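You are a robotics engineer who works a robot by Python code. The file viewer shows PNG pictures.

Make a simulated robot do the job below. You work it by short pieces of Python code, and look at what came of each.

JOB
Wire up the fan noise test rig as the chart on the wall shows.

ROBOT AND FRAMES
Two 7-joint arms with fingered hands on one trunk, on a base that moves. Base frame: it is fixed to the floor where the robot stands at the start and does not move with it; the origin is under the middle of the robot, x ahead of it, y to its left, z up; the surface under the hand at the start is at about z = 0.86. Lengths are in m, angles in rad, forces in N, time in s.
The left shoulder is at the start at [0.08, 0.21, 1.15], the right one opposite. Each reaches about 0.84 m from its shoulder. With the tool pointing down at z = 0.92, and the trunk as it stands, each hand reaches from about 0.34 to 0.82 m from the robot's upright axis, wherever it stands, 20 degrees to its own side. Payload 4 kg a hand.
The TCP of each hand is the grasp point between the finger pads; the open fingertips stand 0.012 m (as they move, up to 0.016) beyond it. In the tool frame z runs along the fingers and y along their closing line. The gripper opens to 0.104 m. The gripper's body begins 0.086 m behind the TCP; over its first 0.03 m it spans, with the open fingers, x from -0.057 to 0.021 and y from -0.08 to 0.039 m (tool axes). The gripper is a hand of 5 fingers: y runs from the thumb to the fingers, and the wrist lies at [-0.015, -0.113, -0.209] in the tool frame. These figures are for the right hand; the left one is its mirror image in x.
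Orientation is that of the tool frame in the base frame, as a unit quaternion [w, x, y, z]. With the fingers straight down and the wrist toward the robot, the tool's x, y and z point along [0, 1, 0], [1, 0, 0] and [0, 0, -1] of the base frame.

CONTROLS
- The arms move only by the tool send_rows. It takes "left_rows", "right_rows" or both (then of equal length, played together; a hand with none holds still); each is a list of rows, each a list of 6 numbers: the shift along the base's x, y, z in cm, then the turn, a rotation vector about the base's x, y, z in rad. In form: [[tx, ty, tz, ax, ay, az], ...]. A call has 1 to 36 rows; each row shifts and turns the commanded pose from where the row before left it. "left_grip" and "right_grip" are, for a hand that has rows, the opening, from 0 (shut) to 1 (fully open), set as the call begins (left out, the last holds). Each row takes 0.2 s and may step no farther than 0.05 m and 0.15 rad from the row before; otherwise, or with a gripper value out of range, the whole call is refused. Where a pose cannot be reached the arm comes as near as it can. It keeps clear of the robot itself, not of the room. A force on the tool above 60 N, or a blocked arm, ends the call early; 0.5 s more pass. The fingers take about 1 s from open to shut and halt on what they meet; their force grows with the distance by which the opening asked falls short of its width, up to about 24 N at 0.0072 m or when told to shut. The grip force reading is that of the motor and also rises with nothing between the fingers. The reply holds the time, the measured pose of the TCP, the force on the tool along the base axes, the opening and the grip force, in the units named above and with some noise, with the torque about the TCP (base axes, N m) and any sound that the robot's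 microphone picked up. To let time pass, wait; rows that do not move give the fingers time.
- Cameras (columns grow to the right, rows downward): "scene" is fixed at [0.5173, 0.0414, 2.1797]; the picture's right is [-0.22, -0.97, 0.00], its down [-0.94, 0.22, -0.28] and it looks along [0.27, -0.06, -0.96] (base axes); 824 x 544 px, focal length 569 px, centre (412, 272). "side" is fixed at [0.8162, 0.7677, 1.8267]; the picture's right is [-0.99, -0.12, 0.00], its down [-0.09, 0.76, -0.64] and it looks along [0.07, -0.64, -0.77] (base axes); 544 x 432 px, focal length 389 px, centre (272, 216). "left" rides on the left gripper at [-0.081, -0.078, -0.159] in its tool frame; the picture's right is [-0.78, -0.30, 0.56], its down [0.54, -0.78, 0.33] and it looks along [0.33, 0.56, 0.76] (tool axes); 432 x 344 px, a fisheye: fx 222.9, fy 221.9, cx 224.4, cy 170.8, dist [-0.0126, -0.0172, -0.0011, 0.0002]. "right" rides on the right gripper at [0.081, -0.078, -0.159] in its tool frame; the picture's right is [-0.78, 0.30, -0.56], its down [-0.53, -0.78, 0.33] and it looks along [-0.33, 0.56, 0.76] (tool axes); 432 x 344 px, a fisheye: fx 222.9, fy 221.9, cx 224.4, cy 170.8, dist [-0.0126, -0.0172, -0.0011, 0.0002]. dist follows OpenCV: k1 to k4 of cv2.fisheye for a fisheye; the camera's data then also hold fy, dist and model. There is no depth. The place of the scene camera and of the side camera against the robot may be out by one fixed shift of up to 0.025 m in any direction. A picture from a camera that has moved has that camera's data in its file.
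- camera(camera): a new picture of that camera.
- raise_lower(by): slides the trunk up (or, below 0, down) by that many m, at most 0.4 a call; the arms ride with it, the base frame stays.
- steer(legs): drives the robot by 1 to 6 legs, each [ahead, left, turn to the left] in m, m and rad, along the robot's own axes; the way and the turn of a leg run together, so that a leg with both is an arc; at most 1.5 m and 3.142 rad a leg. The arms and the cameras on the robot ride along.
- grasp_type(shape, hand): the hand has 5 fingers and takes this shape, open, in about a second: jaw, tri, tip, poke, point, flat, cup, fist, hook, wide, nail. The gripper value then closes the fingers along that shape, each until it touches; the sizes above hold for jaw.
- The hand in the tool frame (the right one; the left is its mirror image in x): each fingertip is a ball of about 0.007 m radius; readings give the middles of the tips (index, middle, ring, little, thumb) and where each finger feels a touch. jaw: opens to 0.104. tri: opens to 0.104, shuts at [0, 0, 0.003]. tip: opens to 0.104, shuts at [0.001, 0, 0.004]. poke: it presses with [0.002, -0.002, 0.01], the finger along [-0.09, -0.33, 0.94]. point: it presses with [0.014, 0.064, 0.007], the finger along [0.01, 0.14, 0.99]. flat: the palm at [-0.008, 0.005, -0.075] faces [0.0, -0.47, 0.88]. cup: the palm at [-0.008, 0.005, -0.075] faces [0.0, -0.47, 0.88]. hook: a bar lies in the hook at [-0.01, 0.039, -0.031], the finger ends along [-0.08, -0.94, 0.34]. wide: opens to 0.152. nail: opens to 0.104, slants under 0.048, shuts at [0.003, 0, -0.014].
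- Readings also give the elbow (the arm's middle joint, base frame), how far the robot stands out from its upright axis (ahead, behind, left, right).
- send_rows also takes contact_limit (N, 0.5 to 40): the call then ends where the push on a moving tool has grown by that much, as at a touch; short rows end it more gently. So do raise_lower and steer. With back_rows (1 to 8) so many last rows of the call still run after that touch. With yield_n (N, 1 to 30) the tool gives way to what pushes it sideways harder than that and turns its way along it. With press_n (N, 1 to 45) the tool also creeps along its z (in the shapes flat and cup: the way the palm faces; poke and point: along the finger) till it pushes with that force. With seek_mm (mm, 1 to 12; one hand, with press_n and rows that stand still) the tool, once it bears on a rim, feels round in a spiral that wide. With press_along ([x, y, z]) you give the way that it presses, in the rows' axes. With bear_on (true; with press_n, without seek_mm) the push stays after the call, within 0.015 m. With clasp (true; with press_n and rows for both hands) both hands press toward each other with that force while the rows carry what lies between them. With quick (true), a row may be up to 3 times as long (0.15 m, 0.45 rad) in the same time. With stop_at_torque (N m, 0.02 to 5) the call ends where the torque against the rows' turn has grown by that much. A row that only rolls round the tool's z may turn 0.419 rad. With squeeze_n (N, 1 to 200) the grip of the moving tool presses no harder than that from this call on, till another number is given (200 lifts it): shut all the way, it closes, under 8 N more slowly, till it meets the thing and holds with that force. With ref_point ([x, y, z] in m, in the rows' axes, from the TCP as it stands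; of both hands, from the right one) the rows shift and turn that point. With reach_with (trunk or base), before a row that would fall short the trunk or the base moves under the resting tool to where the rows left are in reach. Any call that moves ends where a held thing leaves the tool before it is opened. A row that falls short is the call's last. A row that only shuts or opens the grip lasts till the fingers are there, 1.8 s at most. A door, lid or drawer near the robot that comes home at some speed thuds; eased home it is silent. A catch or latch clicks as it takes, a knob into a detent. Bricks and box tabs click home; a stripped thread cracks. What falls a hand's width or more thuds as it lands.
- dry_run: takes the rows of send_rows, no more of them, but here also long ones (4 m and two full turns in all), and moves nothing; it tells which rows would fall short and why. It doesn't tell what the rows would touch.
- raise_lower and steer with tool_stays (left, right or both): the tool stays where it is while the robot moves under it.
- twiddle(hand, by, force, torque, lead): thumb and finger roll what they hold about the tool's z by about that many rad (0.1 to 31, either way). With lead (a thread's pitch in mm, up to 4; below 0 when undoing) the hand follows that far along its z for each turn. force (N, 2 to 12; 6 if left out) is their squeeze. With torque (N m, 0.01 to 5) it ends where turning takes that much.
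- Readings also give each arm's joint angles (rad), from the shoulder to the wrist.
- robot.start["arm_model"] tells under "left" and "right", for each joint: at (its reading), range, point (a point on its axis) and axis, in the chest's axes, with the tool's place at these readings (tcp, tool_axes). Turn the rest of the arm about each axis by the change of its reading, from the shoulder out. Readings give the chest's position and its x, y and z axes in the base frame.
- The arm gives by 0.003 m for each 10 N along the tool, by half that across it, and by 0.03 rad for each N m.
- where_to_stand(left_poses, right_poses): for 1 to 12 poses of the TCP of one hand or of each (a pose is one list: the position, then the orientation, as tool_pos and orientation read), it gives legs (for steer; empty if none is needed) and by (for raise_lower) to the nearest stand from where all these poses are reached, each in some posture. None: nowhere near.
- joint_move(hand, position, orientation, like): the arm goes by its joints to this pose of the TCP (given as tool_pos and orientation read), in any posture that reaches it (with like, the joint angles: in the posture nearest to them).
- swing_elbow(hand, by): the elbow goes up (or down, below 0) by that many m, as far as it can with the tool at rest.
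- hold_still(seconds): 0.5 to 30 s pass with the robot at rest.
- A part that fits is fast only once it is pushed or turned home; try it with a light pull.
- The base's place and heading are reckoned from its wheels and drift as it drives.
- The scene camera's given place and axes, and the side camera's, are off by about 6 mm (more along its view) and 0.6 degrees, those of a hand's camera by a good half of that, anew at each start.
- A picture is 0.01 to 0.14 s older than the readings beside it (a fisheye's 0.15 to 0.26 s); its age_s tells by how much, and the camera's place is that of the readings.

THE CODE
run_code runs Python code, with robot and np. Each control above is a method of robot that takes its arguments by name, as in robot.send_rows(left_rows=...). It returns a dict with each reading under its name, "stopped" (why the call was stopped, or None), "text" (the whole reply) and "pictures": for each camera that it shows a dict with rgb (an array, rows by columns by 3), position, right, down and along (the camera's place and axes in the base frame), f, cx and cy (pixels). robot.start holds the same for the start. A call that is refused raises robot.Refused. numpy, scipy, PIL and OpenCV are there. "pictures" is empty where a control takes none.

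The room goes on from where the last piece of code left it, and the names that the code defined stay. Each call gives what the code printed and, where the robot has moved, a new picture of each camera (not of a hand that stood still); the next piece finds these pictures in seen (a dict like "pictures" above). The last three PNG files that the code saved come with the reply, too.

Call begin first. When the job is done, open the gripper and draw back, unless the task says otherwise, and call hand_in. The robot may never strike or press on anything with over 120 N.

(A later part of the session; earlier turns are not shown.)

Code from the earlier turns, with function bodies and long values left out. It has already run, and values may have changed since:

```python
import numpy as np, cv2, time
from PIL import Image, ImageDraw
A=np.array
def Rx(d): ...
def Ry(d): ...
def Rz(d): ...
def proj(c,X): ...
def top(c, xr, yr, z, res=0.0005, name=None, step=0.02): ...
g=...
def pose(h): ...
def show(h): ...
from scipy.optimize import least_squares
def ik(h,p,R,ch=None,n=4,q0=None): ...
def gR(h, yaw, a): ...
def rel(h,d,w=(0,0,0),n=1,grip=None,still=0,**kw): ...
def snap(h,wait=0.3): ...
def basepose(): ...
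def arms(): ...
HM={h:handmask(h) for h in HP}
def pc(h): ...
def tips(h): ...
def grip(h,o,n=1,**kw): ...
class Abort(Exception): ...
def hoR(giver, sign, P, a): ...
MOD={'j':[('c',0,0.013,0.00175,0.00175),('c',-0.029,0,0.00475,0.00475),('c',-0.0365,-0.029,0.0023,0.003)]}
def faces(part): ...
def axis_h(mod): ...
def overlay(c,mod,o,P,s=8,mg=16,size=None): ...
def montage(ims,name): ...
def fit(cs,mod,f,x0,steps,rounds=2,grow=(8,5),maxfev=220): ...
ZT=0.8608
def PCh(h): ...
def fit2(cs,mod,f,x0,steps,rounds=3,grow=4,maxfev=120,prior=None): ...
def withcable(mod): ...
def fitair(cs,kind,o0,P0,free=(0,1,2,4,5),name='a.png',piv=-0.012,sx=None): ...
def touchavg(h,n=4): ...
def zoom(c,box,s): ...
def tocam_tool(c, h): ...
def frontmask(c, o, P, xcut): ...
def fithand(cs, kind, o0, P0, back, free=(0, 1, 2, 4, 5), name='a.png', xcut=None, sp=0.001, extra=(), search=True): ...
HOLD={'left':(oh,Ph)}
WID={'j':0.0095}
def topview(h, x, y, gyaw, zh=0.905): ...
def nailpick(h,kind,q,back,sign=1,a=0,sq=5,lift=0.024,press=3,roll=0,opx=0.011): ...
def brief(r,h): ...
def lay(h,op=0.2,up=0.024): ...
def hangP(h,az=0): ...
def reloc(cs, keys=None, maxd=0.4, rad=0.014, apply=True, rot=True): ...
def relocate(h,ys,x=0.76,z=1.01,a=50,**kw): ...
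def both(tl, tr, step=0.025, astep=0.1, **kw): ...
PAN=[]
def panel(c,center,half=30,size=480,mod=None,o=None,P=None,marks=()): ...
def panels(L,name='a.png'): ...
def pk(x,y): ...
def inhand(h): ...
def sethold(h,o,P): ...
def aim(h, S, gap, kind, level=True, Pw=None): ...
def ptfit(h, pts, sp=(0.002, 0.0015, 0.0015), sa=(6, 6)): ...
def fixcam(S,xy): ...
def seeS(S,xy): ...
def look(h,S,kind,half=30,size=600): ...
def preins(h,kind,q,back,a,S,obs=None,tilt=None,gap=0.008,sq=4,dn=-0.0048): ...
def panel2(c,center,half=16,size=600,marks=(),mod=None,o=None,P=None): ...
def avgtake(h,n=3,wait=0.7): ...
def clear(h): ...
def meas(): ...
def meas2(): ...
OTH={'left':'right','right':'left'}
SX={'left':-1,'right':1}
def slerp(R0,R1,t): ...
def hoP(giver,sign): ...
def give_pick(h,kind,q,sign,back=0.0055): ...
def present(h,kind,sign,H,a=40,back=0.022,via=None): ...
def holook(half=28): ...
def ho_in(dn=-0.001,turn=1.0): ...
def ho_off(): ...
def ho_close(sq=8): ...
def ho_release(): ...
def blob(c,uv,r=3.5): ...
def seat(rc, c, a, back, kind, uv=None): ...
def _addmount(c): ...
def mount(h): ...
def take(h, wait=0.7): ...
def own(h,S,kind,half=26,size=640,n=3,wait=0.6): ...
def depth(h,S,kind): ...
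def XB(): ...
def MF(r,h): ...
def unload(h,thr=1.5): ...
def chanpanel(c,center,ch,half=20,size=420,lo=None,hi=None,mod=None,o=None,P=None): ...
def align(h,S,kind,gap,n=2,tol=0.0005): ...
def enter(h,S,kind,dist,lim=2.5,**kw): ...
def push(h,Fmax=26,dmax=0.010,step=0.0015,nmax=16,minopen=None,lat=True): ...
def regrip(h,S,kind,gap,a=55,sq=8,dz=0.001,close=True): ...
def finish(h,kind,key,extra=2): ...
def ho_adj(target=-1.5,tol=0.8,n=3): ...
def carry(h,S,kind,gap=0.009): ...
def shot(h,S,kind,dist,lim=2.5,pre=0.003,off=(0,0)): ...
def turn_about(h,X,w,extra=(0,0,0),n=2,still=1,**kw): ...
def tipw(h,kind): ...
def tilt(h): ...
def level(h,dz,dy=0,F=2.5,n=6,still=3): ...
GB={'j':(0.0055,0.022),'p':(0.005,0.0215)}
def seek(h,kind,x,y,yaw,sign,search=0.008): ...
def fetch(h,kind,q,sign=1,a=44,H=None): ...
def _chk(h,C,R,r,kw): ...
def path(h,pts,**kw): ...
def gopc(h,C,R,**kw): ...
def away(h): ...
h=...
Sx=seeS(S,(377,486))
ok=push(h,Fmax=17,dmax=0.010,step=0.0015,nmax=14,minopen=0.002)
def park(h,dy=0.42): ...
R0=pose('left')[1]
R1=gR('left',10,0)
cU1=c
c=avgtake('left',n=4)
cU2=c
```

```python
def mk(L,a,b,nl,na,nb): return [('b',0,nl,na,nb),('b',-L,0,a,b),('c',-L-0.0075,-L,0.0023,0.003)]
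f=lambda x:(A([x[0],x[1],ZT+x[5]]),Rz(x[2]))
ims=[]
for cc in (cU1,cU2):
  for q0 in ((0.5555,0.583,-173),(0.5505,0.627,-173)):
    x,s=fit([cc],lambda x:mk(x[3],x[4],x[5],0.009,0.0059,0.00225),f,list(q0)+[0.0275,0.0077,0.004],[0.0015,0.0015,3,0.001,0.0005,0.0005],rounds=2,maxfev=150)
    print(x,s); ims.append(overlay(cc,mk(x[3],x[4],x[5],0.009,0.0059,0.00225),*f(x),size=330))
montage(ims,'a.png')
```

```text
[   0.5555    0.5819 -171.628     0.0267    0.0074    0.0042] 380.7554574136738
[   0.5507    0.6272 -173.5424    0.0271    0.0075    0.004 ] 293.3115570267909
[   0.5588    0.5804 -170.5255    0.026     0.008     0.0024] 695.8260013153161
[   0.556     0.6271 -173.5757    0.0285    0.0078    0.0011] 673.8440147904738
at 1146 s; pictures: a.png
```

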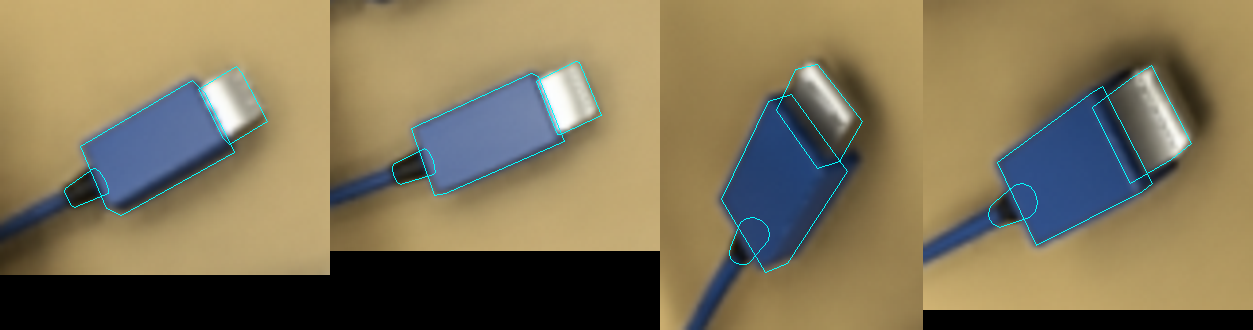

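```python
MOD['u']=mk(0.027,0.0075,0.004,0.009,0.0059,0.00225); WID['u']=0.015; GB['u']=(0.005,0.021)
for y in (0.4537,0.1838):
  for a in (42,55): print(y,a,ik('right',A([0.865,y,0.89]),gR('right',0,a)))
def ptfit(h,pts,sp=(0.002,0.0015,0.0015),sa=(6,6),sr=None):
    o0,P0=inhand(h); pv=P0.T@(pc(h)-o0); pv[1:]=0; sr=sr or 1e-3
    def f(x):
        P=P0@Rz(x[4])@Ry(x[3])@Rx(x[5]); return o0+P0@(x[:3]+pv)-P@pv,P
    def res(x):
        o,P=f(x); return np.r_[np.concatenate([(proj(pk(*xy)[0],o+P@(A([s,0,0]) if np.isscalar(s) else A(s)))-pk(*xy)[1])/0.5 for s,xy in pts]),x[:3]/A(sp),x[3:5]/A(sa),x[5]/sr]
    x=least_squares(res,np.zeros(6),x_scale=[1e-3]*3+[1,1,1]).x
    print('pt fit shift',(x[:3]*1e3).round(1),'pitch,yaw,roll',x[3:].round(1),'res px',(res(x)[:-6]*0.5).round(1)); sethold(h,*f(x))
def edges(im,info,mod,o,P,col=(0,255,255)):
    c,box,s=info; d=ImageDraw.Draw(im); cp=P.T@(c['position']-o)
    for part in mod:
        if part[0]!='b': continue
        for Vx,n in faces(part):
            if n@(cp-Vx.mean(0))<=0: continue
            pts=(proj(c,o+Vx@P.T)-box[:2]+0.5)*s; pts=np.vstack([pts,pts[:1]])
            for i in range(4):
                L=np.linalg.norm(pts[i+1]-pts[i])
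                for t in np.arange(0,L,5): d.point(tuple(pts[i]+(pts[i+1]-pts[i])*t/L),fill=col)
_panel0=panel
def panel(c,center,half=30,size=480,mod=None,o=None,P=None,marks=()):
    im,info=_panel0(c,center,half,size,mod,o,P,marks)
    if mod is not None: edges(im,info,mod[1:2],o,P)
    return im,info
def where(h,pts,i=0):
    c,box,s=PAN[i]; o,P=inhand(h)
    for p in pts: print(p,((proj(c,o+P@(A([p,0,0]) if np.isscalar(p) else A(p)))-box[:2]+0.5)*s+[i*g.psize,0]).round())
```

```text
0.4537 42 (np.float64(0.6475294803673425), array([-0.0583,  1.1571, -1.2259,  0.6824,  1.2503, -0.5319, -1.243 ]))
0.4537 55 (np.float64(0.7941139046854715), array([ 0.0245,  1.1473, -1.4935,  0.829 ,  0.8426, -0.2665, -0.7882]))
0.1838 42 (np.float64(0.922940088580105), array([ 0.5484,  0.9684, -0.9797,  0.9579,  1.3994, -0.8996, -1.8378]))
0.1838 55 (np.float64(0.971685869811338), array([ 0.6726,  0.8875, -1.1313,  1.0823,  1.5061, -0.6538, -2.0303]))
at 1146 s; pictures: none, as the robot has not moved
```

```python
gopc('left',(0.61,0.56,0.93),gR('left',8,10))
q=seek('left','u',0.5555,0.5819,-171.6,1,search=0)
fetch('left','u',q,a=42)
```

```text
plug front [0.5557 0.5818] yaw -171.7 cost 359
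  tipz 0.8732 0.8734 open 0.0253 gf 0.1 F [ 0.3 -0.4  2.4] touch t[ -0.4 -37.6 -10.3]
  tipz 0.8703 0.8725 open 0.0102 gf 5.1 F [-0.1  1.2  3.1] touch i[ 0.1  7.1 -8.9] t[-0.8 -9.1 -9.4]
  tipz 0.8951 0.8973 open 0.0101 gf 5.2 F [ 0.6  0.2 -0.3] touch i[-0.2  7.6 -7.7] t[ 0.3 -9.6 -9. ]
low elbow [0.302  0.0436 0.9374]
low elbow [0.2849 0.076  0.9247]
left tcp [0.689 0.299 1.038] elbow [0.405 0.667 0.991] q [0.482, 0.761, -1.051, 1.15, 2.166, -1.154, 1.599]
right tcp [0.685 0.283 1.049] elbow [0.285 0.076 0.925] q [0.819, 0.3, -0.754, 1.733, 1.728, -0.983, -1.621]
chest [0.1609 0.3492 1.214 ] base [0.1611 0.3487 0.6875]
at 1175 s; pictures: scene, right, left, side, b.png, a.png
```

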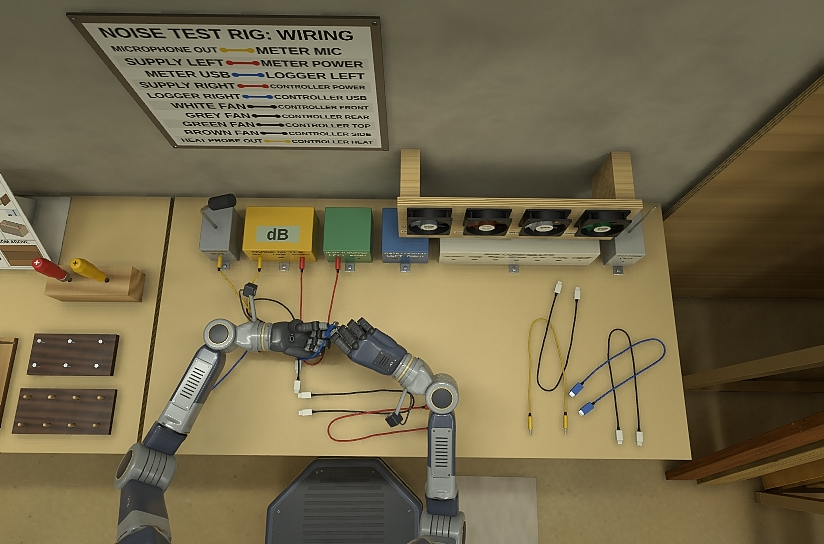

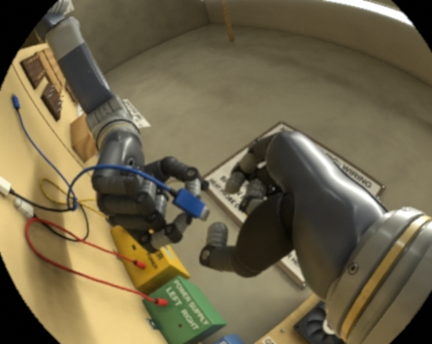

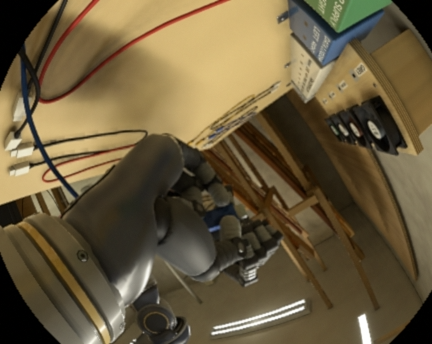

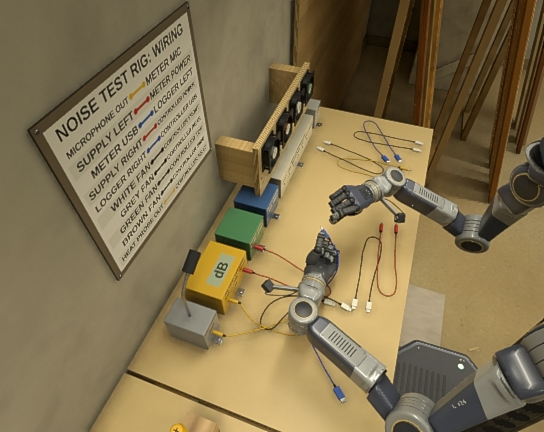

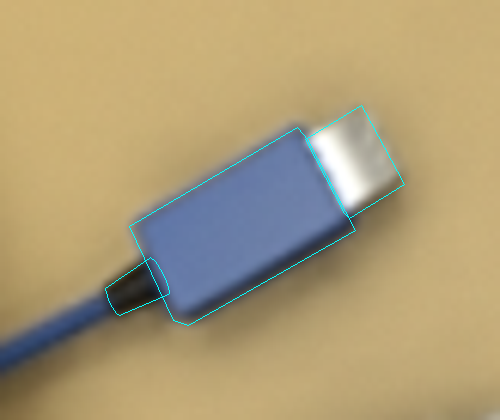

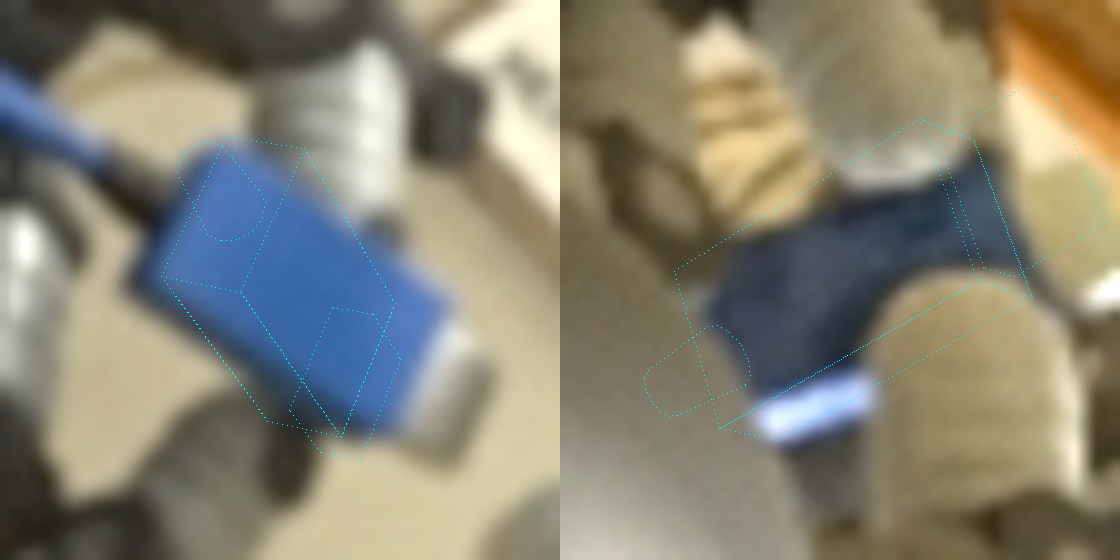

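```python
r=grip('left',0,2,squeeze_n=18); brief(r,'left')
cr=g.ho['cams'][0]; cl=g.ho['cams'][1]; sd=snap('side',0)
ims=[Image.fromarray(cr['rgb']).crop((0,80,180,320)).resize((540,720),Image.BICUBIC),Image.fromarray(sd['rgb']).crop((220,220,380,420)).resize((576,720),Image.BICUBIC),Image.fromarray(cl['rgb']).crop((0,0,120,220)).resize((393,720),Image.BICUBIC)]
montage(ims,'b.png')
```

```text
tipz 1.0232 1.0419 open 0.0061 gf 18.3 F [-0.5  0.2 -0.8] touch i[ 0.7  6.  -5.8] t[  2.4 -10.4  -6.5]
at 1176 s; pictures: scene, side, b.png
```

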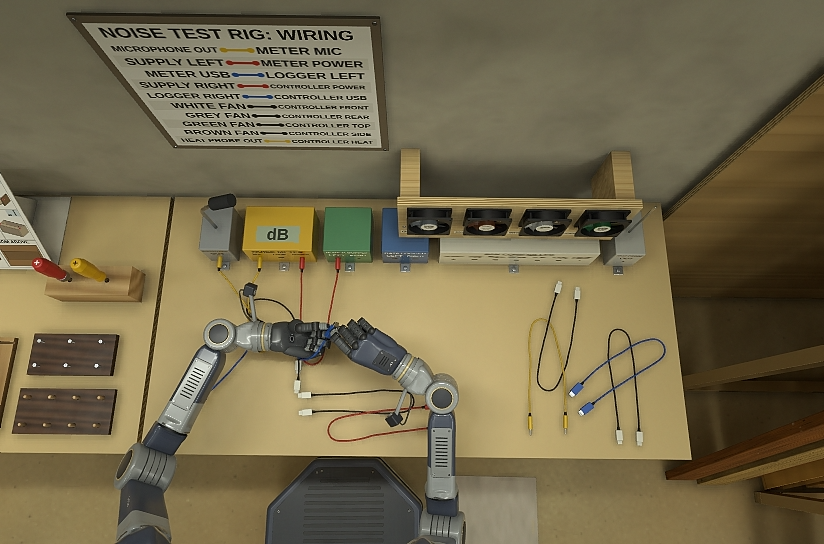

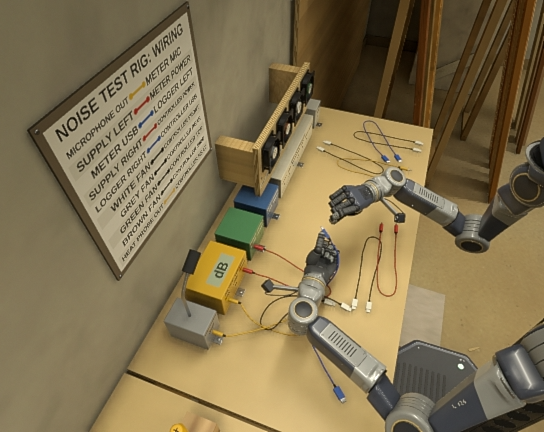

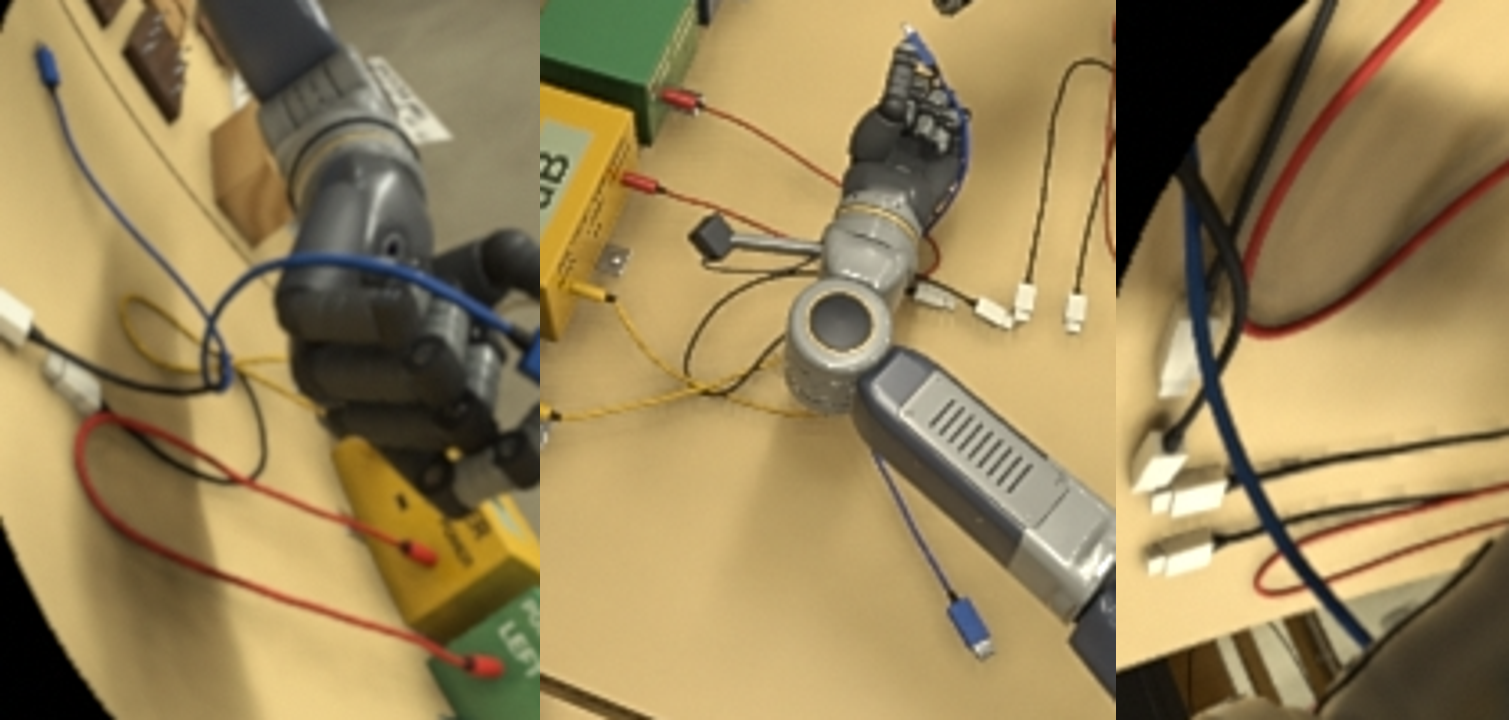

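```python
grip('left',0,1,squeeze_n=10)
gopc('right',pc('right')+[0,-0.10,0.06],pose('right')[1],step=0.035)
R0=pose('left')[1]; R1=gR('left',25,0); C0=pc('left')
path('left',[((0.66,0.37,1.0),slerp(R0,R1,0.45)),((0.60,0.45,0.95),slerp(R0,R1,0.85)),((0.55,0.50,0.90),R1)],step=0.016,astep=0.1)
brief(g.st,'left'); lay('left',op=0.27)
park('right')
c=topview('left',0.66,0.47,15,zh=1.0)
top(c,(0.48,0.88),(0.28,0.70),ZT+0.003,0.0005,'a.png',0.02)
```

```text
low elbow [0.3097 0.0271 0.9427]
  tipz 0.8981 0.8995 open 0.0049 gf 10.2 F [-0.4  0.2  0.6] touch i[ 1.5  5.1 -6.9] t[  1.8 -11.2  -6.4]
lay at [0.5499 0.5036 0.8764] True
at 1198 s; pictures: scene, right, left, side, a.png
```

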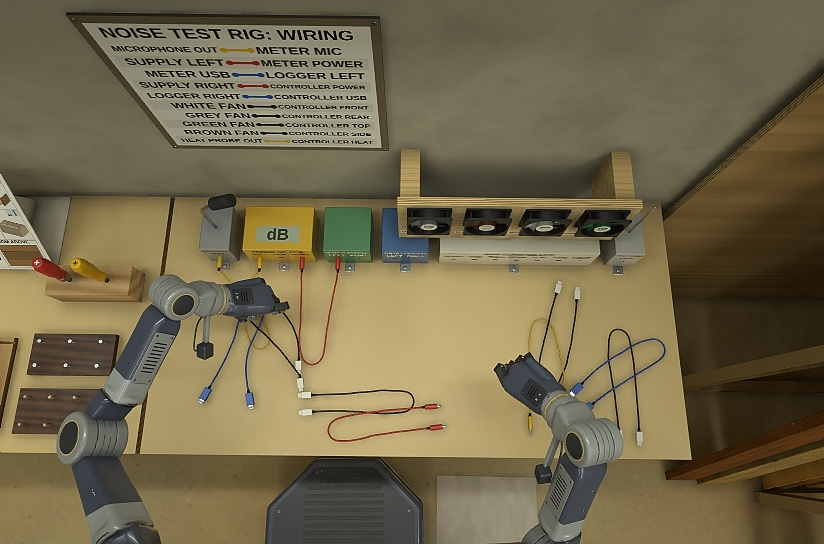

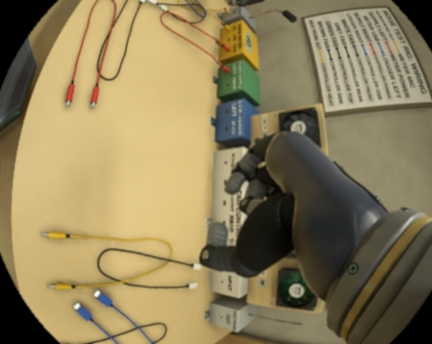

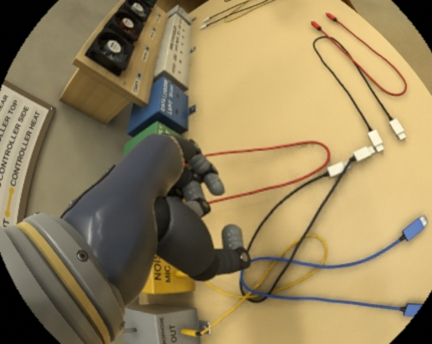

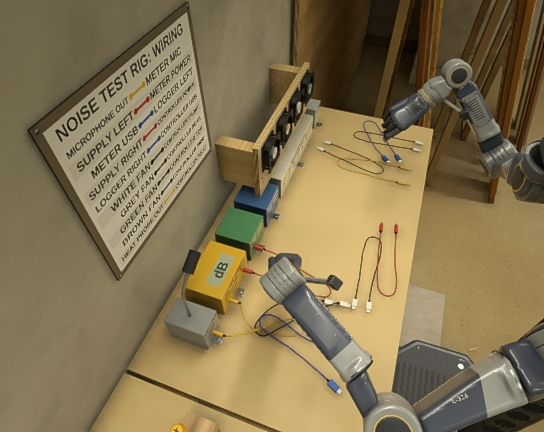

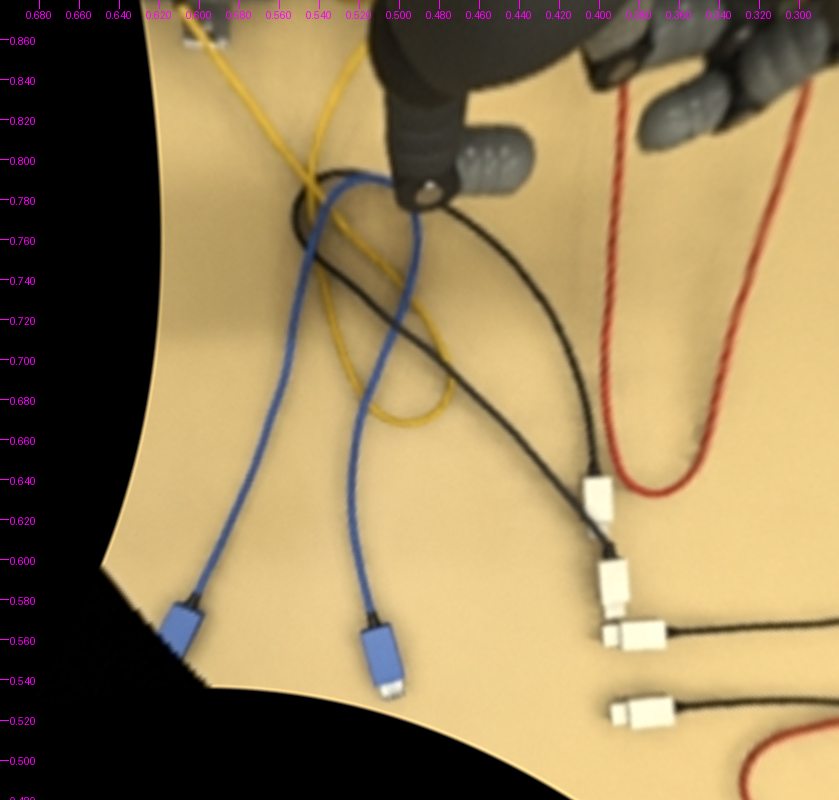

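```python
print(ik('left',A([0.555,0.615,0.87]),gR('left',-25,0)))
q=seek('left','u',0.553,0.617,155,1,search=0.008)
top(g.c,(0.50,0.66),(0.52,0.70),ZT+0.004,0.0003,'a.png',0.02)
```

```text
(np.float64(0.4714326567202116), array([ 1.0348,  1.5925, -2.0942,  1.4288, -0.764 ,  1.2102,  1.1707]))
plug front [0.5543 0.6184] yaw 153.4 cost 270
at 1202 s; pictures: scene, left, side, b.png, a.png
```

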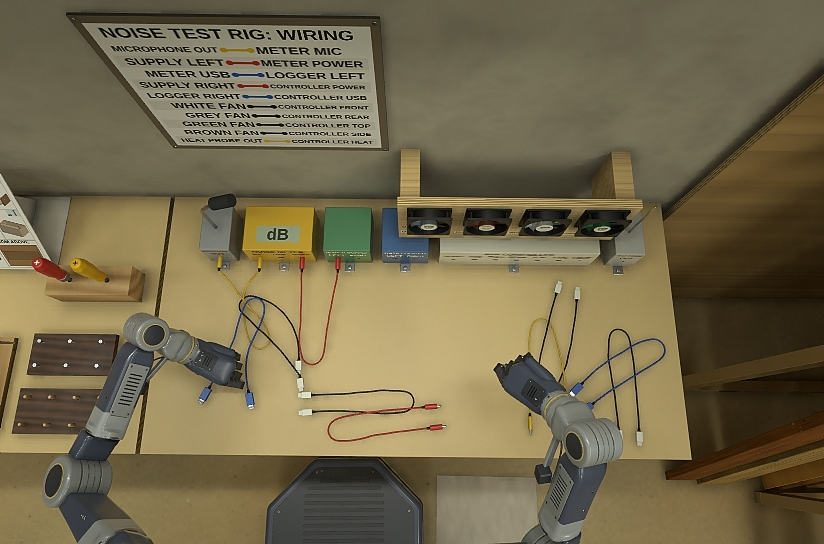

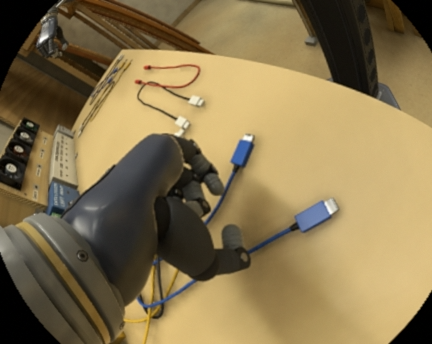

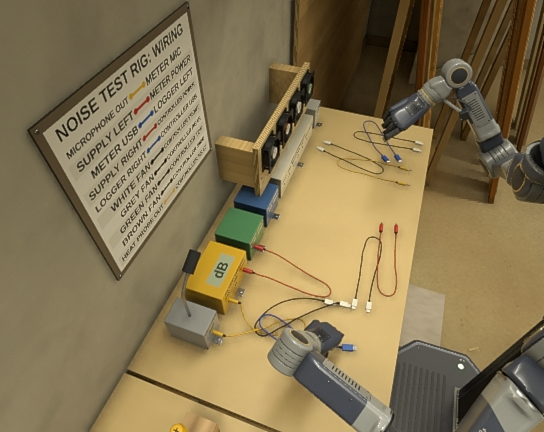

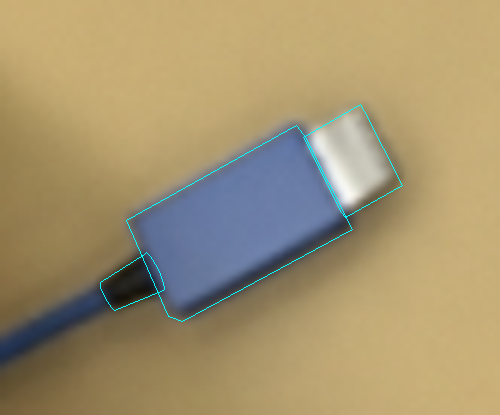

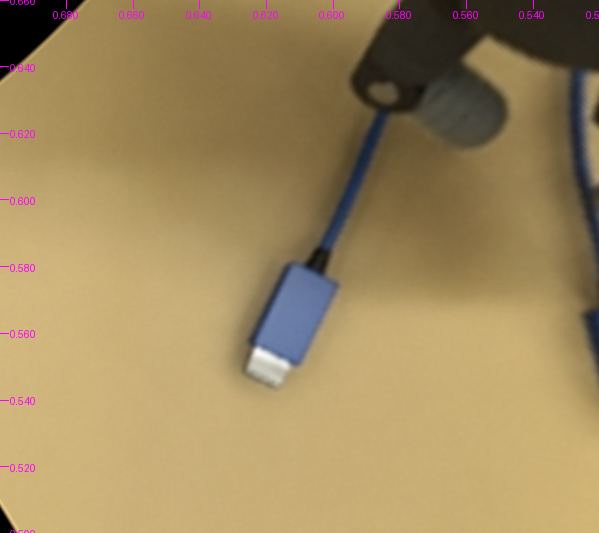

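```python
def hyaw(h):
    y=pose(h)[1][:,1]*SX[h]; return np.degrees(np.arctan2(-y[0],y[1]))
def present(h,kind,sign,H,a=40,back=0.022):
    rc=OTH[h]; P=hoP(h,sign); RG,RR=hoR(h,sign,P,a); C0=pc(h); R0=pose(h)[1]; H=A(H)
    m=C0*0.6+H*0.4; m[2]=0.965; y=hyaw(h)*-SX[h]
    R1=R0 if (sign<0 or y>40) else gR(h,-SX[h]*45,0)
    path(h,[(A([C0[0],C0[1],0.915]),slerp(R0,R1,0.2)),(m,slerp(R1,RG,0.12)),(H-[0,0,0.01],slerp(R1,RG,0.5)),(H,RG)],step=0.016,astep=0.1)
    brief(g.st,h)
    o,Pp=inhand(h); n=P[:,2]; C=o-back*P[:,0]
    gopc(rc,C+0.12*n,RR,grip=(WID[kind]+0.014)/0.104,step=0.03); gopc(rc,C+0.04*n,RR,step=0.02)
    g.ho=dict(h=h,rc=rc,kind=kind,a=a,back=back,RR=RR); holook()
give_pick('left','u',q,1,back=0.005)
if tips('left')[0][2]<0.893 and g.st['left_opening']>0.008: present('left','u',1,(0.69,0.36,1.03),a=42,back=0.021)
```

```text
tipz 0.8669 0.8689 open 0.0273 gf 0.1 F [-0.2 -0.1  1.6] touch i[-5.9 16.3 -7.2]
  tipz 0.8668 0.8677 open 0.0127 gf 4.6 F [0.3 0.7 3.4] touch i[ -3.1  11.1 -10. ] t[ -2.3  -9.1 -14.1]
  tipz 0.8895 0.8905 open 0.0113 gf 5.5 F [ 0.3 -0.2  0.5] touch i[ -3.4   6.4 -12.9] t[ -2.4  -9.4 -13.5]
low elbow [0.3815 0.6637 0.974 ]
  tipz 1.0228 1.0431 open 0.0105 gf 8.4 F [-0.6 -0.7 -1.1] touch i[ -1.6   6.5 -11.1] t[ -2.9  -9.  -14. ]
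low elbow [0.3017 0.0499 0.9363]
low elbow [0.2911 0.0767 0.9235]
at 1228 s; pictures: scene, right, left, side, a.png
```

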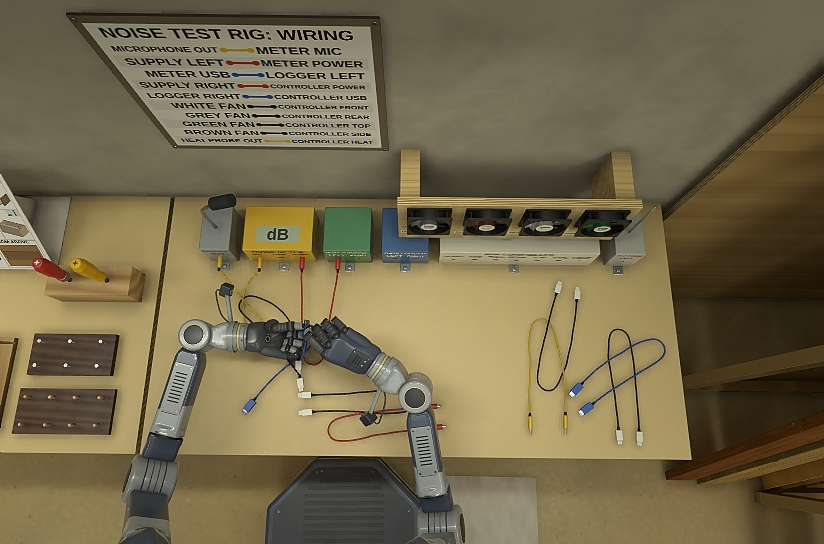

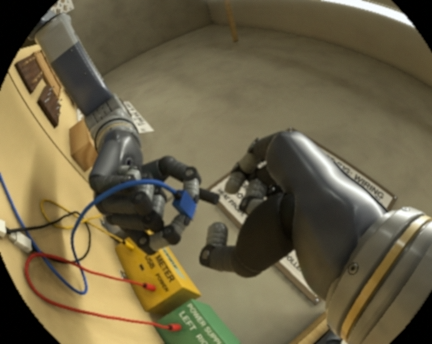

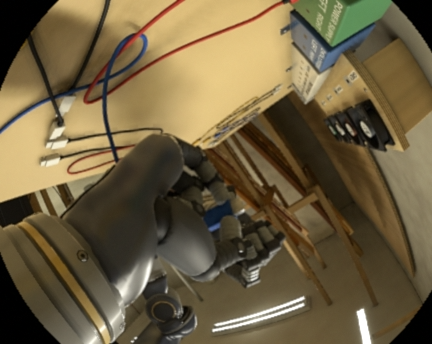

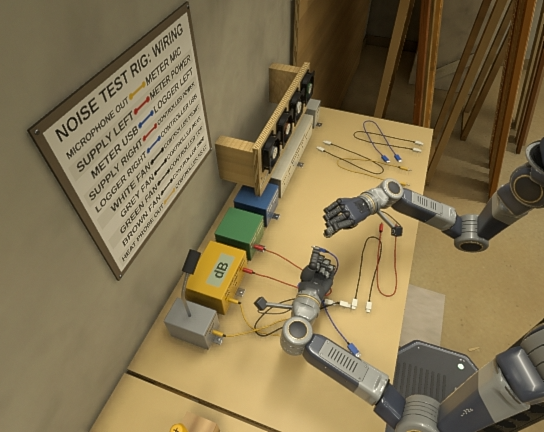

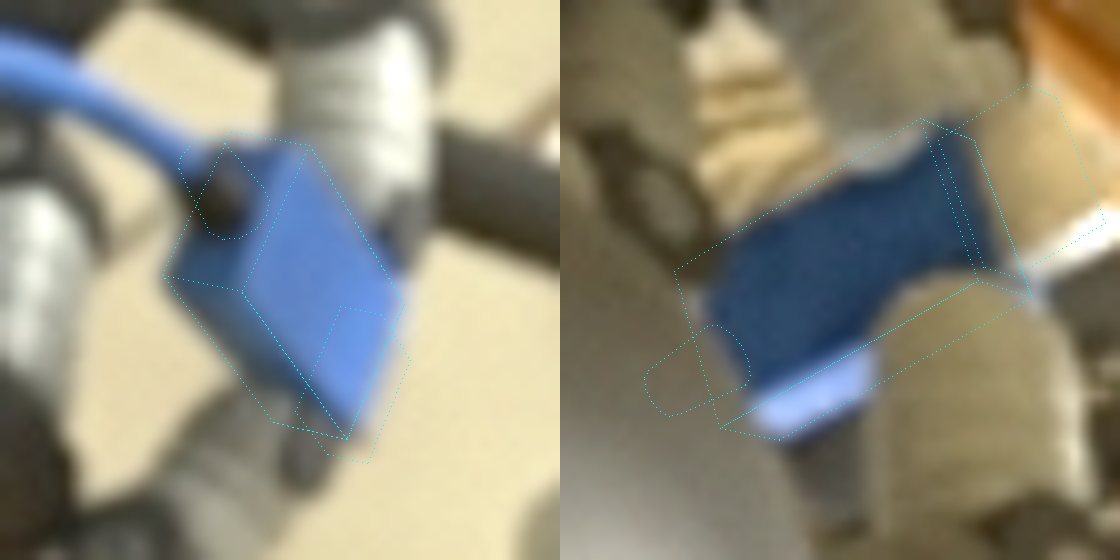

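```python
L,a_,b_=0.027,0.0075,0.004
ptfit('left',[((-L,-a_,b_),(243,290)),((-L,a_,b_),(302,148)),((0,-a_,b_),(352,437)),((0,a_,b_),(409,287)),((-L,-a_,-b_),(167,277)),(-0.0285,(220,203)),((0,-a_,b_),(1045,295)),((-L+0.002,-a_,b_),(785,438))],sr=8)
ho_in(dn=0.0); ok=ho_adj(target=-0.8); print(ok)
```

```text
pt fit shift [0.7 2.6 1.6] pitch,yaw,roll [ -9.6   0.2 -27.3] res px [  3.1  -4.9  -3.1  -3.9   6.5  -3.8  -0.2  -1.4   2.5  -0.7   0.4  -2.5  -2.2  -8.4  -1.2 -10.5]
low elbow [0.3292 0.0604 0.9377]
low elbow [0.3204 0.0654 0.9353]
seat [-3.9 -0.3] [222.  205.5]
seat [-3.2 -0.3] [222.4 204.7]
True
at 1235 s; pictures: scene, right, side, a.png
```

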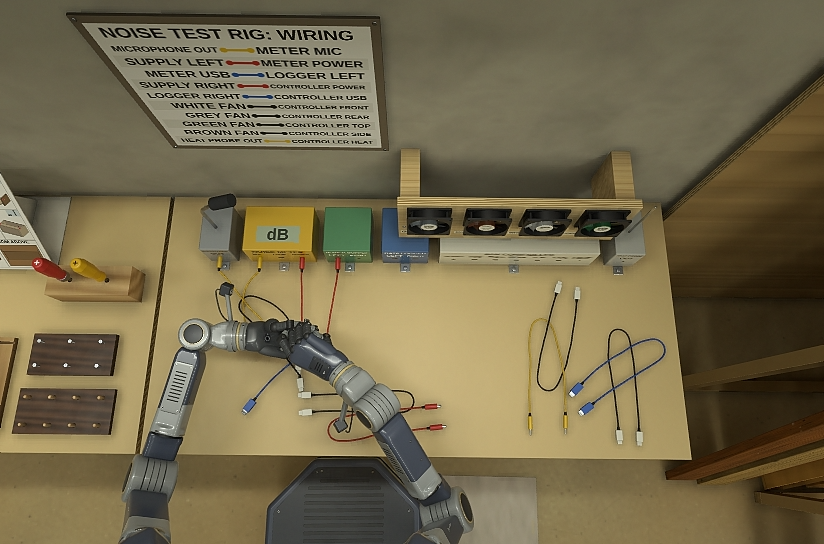

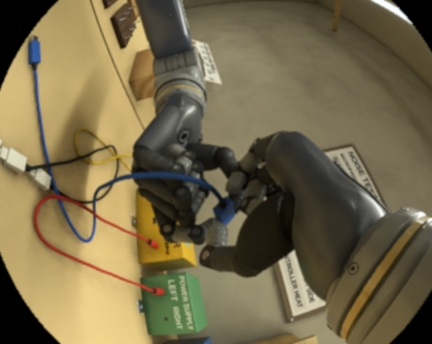

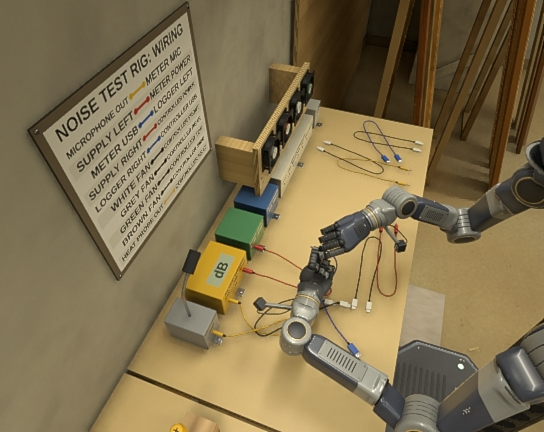

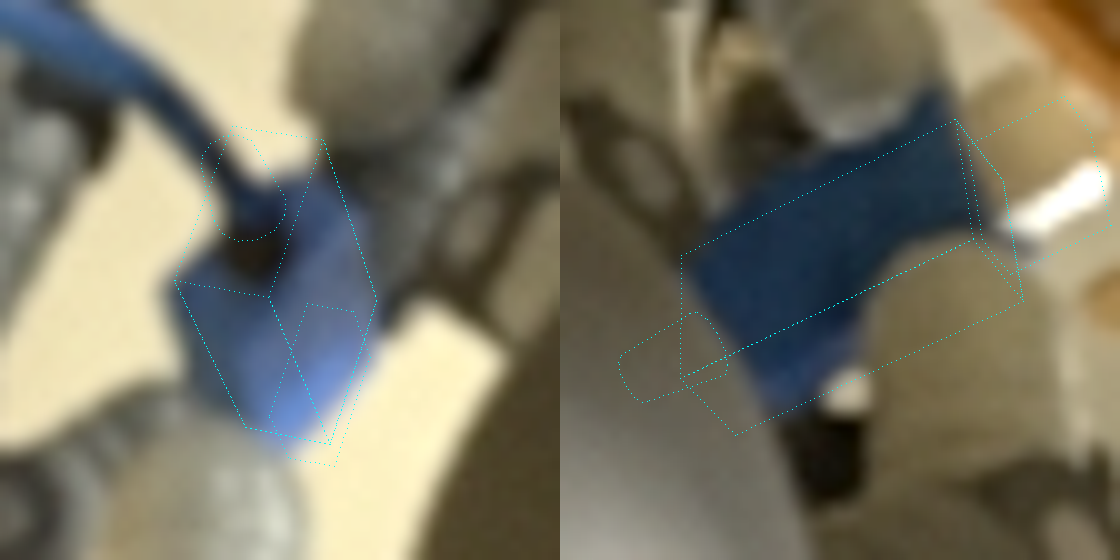

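```python
show('left'); show('right')
_ptfit0=ptfit
def ptfit(h,pts,**kw):
    old=tuple(x.copy() for x in HOLD[h]); _ptfit0(h,pts,**kw); o,P=inhand(h)
    e=max(np.abs(proj(pk(*xy)[0],o+P@(A([s,0,0]) if np.isscalar(s) else A(s)))-pk(*xy)[1]).max() for s,xy in pts)
    if e>2.6: HOLD[h]=old; raise Abort('bad fit %.1f px'%e)
def nominal(h,kind,sign,back):
    p=A([SX[h]*sign,0,0.]); n=A([0,0,1.])
    HOLD[h]=(A([SX[h]*0.003,-0.002,-0.0122+(axis_h(MOD[kind])-0.00475)*-1])+back*p,np.stack([p,np.cross(n,p),n],1))
nbad=inhand('left')[1][:,2]
rel('right',0.02*nbad,n=3)
nominal('left','u',1,0.005); o,P=inhand('left'); RR=P@gR('right',0,42); g.ho['RR']=RR
gopc('right',o-0.021*P[:,0]+0.028*P[:,2],RR,step=0.008,astep=0.08); holook()
Image.fromarray(g.ho['cams'][0]['rgb']).crop((0,100,180,320)).resize((540,660),Image.BICUBIC).save('b.png')
where('left',[(-L,-a_,b_),(-L,a_,b_),(0,-a_,b_),(0,a_,b_),(-L,-a_,-b_)],0); where('left',[(0,a_,b_),(-L,a_,b_),(0,-a_,-b_),(0.009,0.0059,0)],1)
```

```text
left t=1234.8 p [0.6884 0.3505 1.0367] F [ 4.3  0.4 -2.7] M [-0.12  0.04 -0.12] open 0.0097 gf 7.9 stop: None
right t=1234.8 p [0.687  0.3629 1.0286] F [-3.7 -0.1  1.9] M [ 0.08 -0.04  0.13] open 0.0292 gf 0.0 stop: None
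low elbow [0.2853 0.0794 0.9234]
(-0.027, -0.0075, 0.004) [244. 296.]
(-0.027, 0.0075, 0.004) [308. 145.]
(0, -0.0075, 0.004) [338. 441.]
(0, 0.0075, 0.004) [392. 301.]
(-0.027, -0.0075, -0.004) [159. 279.]
(0, 0.0075, 0.004) [1032.  298.]
(-0.027, 0.0075, 0.004) [779. 440.]
(0, -0.0075, -0.004) [920. 119.]
(0.009, 0.0059, 0) [1091.  218.]
at 1239 s; pictures: scene, right, side, a.png, b.png
```

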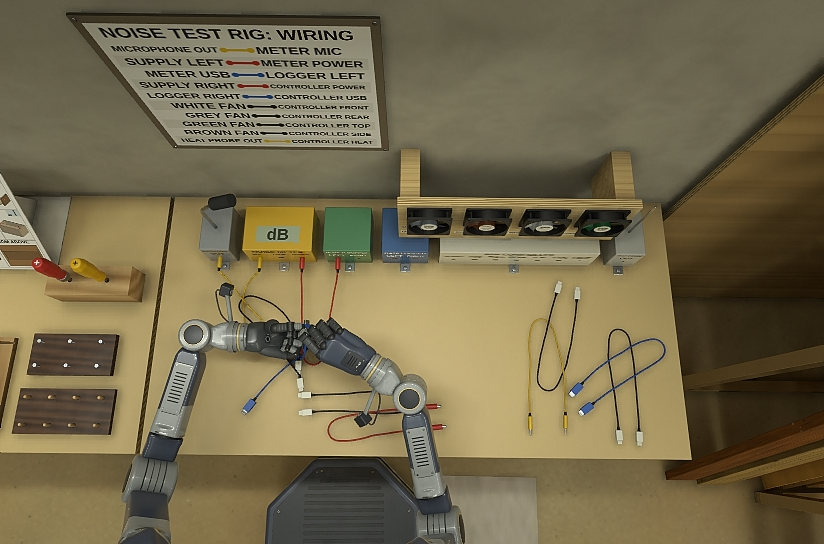

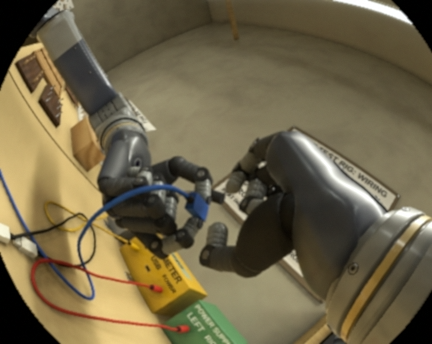

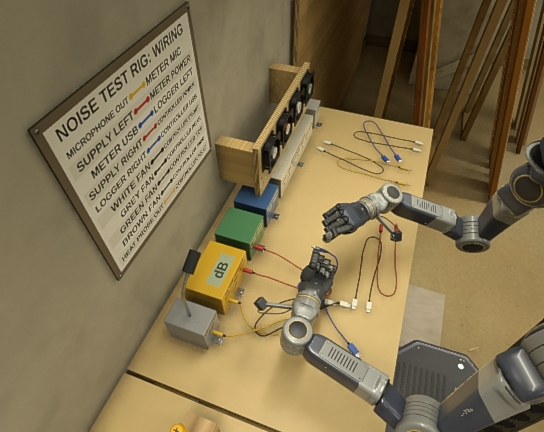

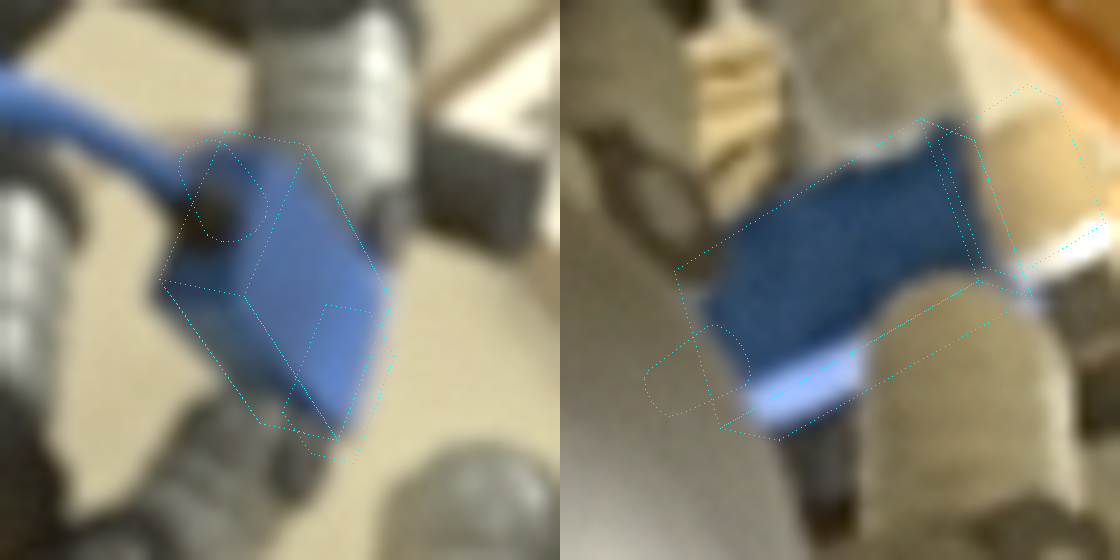

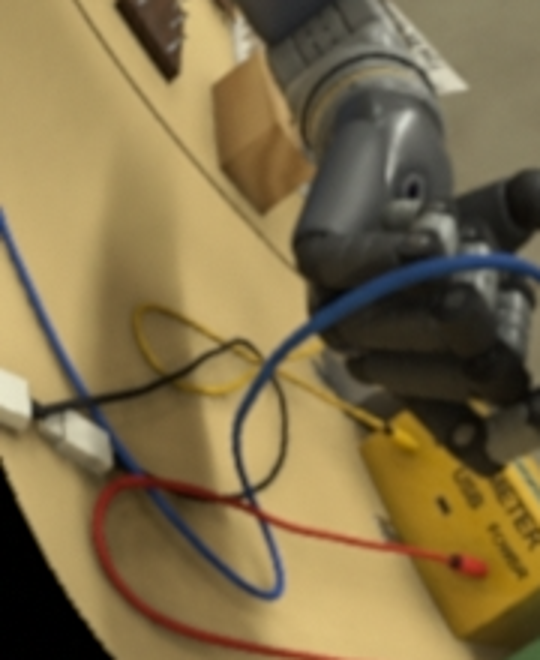

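```python
ptfit('left',[((-L,-a_,b_),(232,305)),((-L,a_,b_),(295,152)),((0,-a_,b_),(343,438)),((0,a_,b_),(392,290)),((-L,-a_,-b_),(150,298)),(-0.0285,(205,222)),((0,a_,b_),(1043,297)),((-L,a_,b_),(775,430)),((0,-a_,-b_),(938,118))],sr=6)
ho_in(dn=0.0); ok=ho_adj(target=-0.8); print(ok); show('right')
```

```text
pt fit shift [ 1.4  0.6 -0.7] pitch,yaw,roll [-2.3  3.3 -0.8] res px [ 0.   0.4 -0.4  0.2 -0.  -0.  -0.   0.6 -0.1 -0.3  0.8 -0.7 -0.3  0.5 -0.2 -0.3  0.2 -0.3]
low elbow [0.287  0.0866 0.9204]
low elbow [0.2826 0.0883 0.922 ]
seat [-1.4 -2.8] [220.2 202.3]
seat [-0.9 -1.9] [221.4 202. ]
seat [-2.6 -1.9] [220.7 203.8]
seat [-2.5  0.6] [223.8 204.2]
False
right t=1246.5 p [0.688  0.3715 1.0291] F [-4.9 -2.   0.5] M [-0.05  0.01 -0.06] open 0.0292 gf 0.2 stop: None
at 1246 s; pictures: scene, right, side, a.png
```

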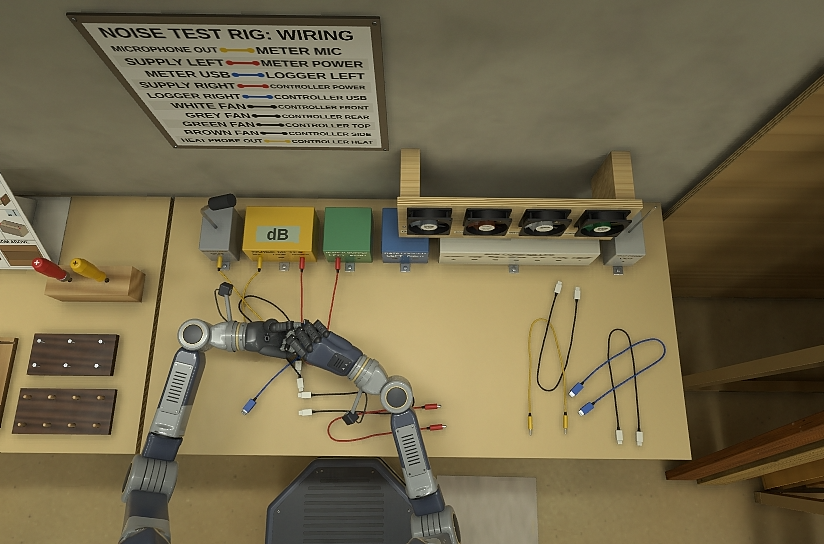

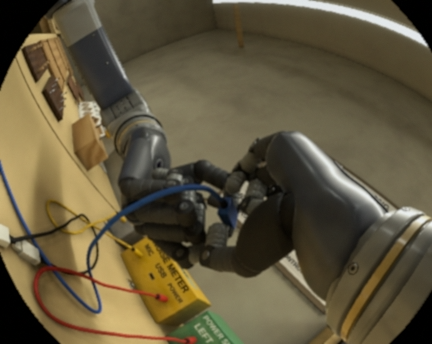

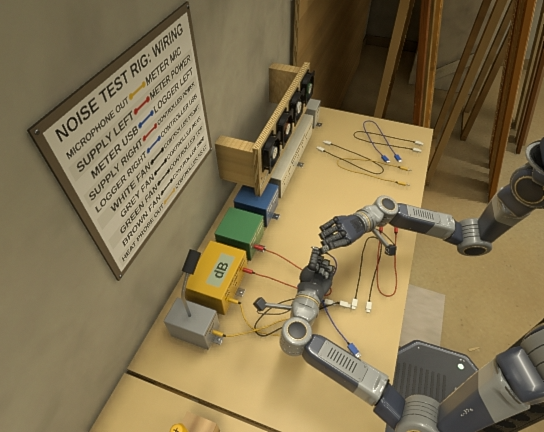

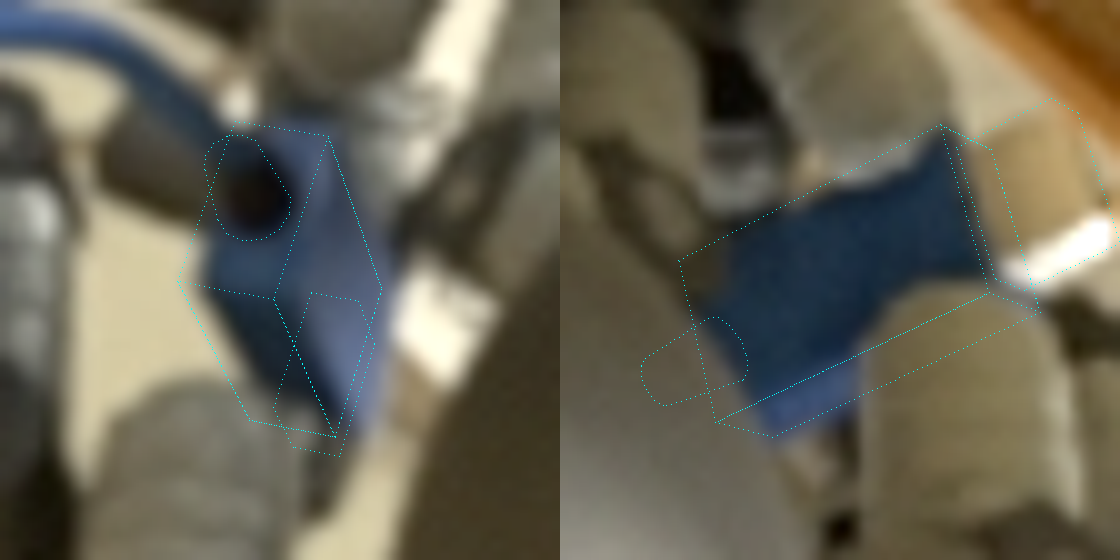

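```python
brief(g.st,'right'); brief(g.st,'left')
P=inhand('left')[1]
r=rel('right',-0.0025*P[:,0]+0.0008*P[:,2],n=1,still=3); brief(r,'right'); brief(r,'left'); holook(); print(seat('right',g.ho['cams'][0],42,0.021,'u'),ho_off())
```

```text
tipz 1.0514 1.0156 open 0.0292 gf 0.2 F [-4.9 -2.   0.5] touch i[-2.6 19.1 -8. ] t[ -1.4 -26.9  -8.3]
  tipz 1.0194 1.0404 open 0.0108 gf 7.3 F [ 4.2  2.3 -1.8] touch i[  0.2  10.4 -12. ] t[ -1.6 -10.8 -13.4]
  tipz 1.0506 1.0146 open 0.0292 gf 0.0 F [-2.3 -0.7 -0.2] touch t[ -2.7 -27.4  -7.8]
  tipz 1.0201 1.0411 open 0.0106 gf 8.3 F [ 2.5  2.  -0.3] touch i[ -1.2   9.  -11.8] t[ -2.6 -10.3 -13.5]
(array([-3.3,  1.4]), array([224.5, 205.2])) [ 0.7 -2.3  1.6]
at 1248 s; pictures: scene, side, a.png
```

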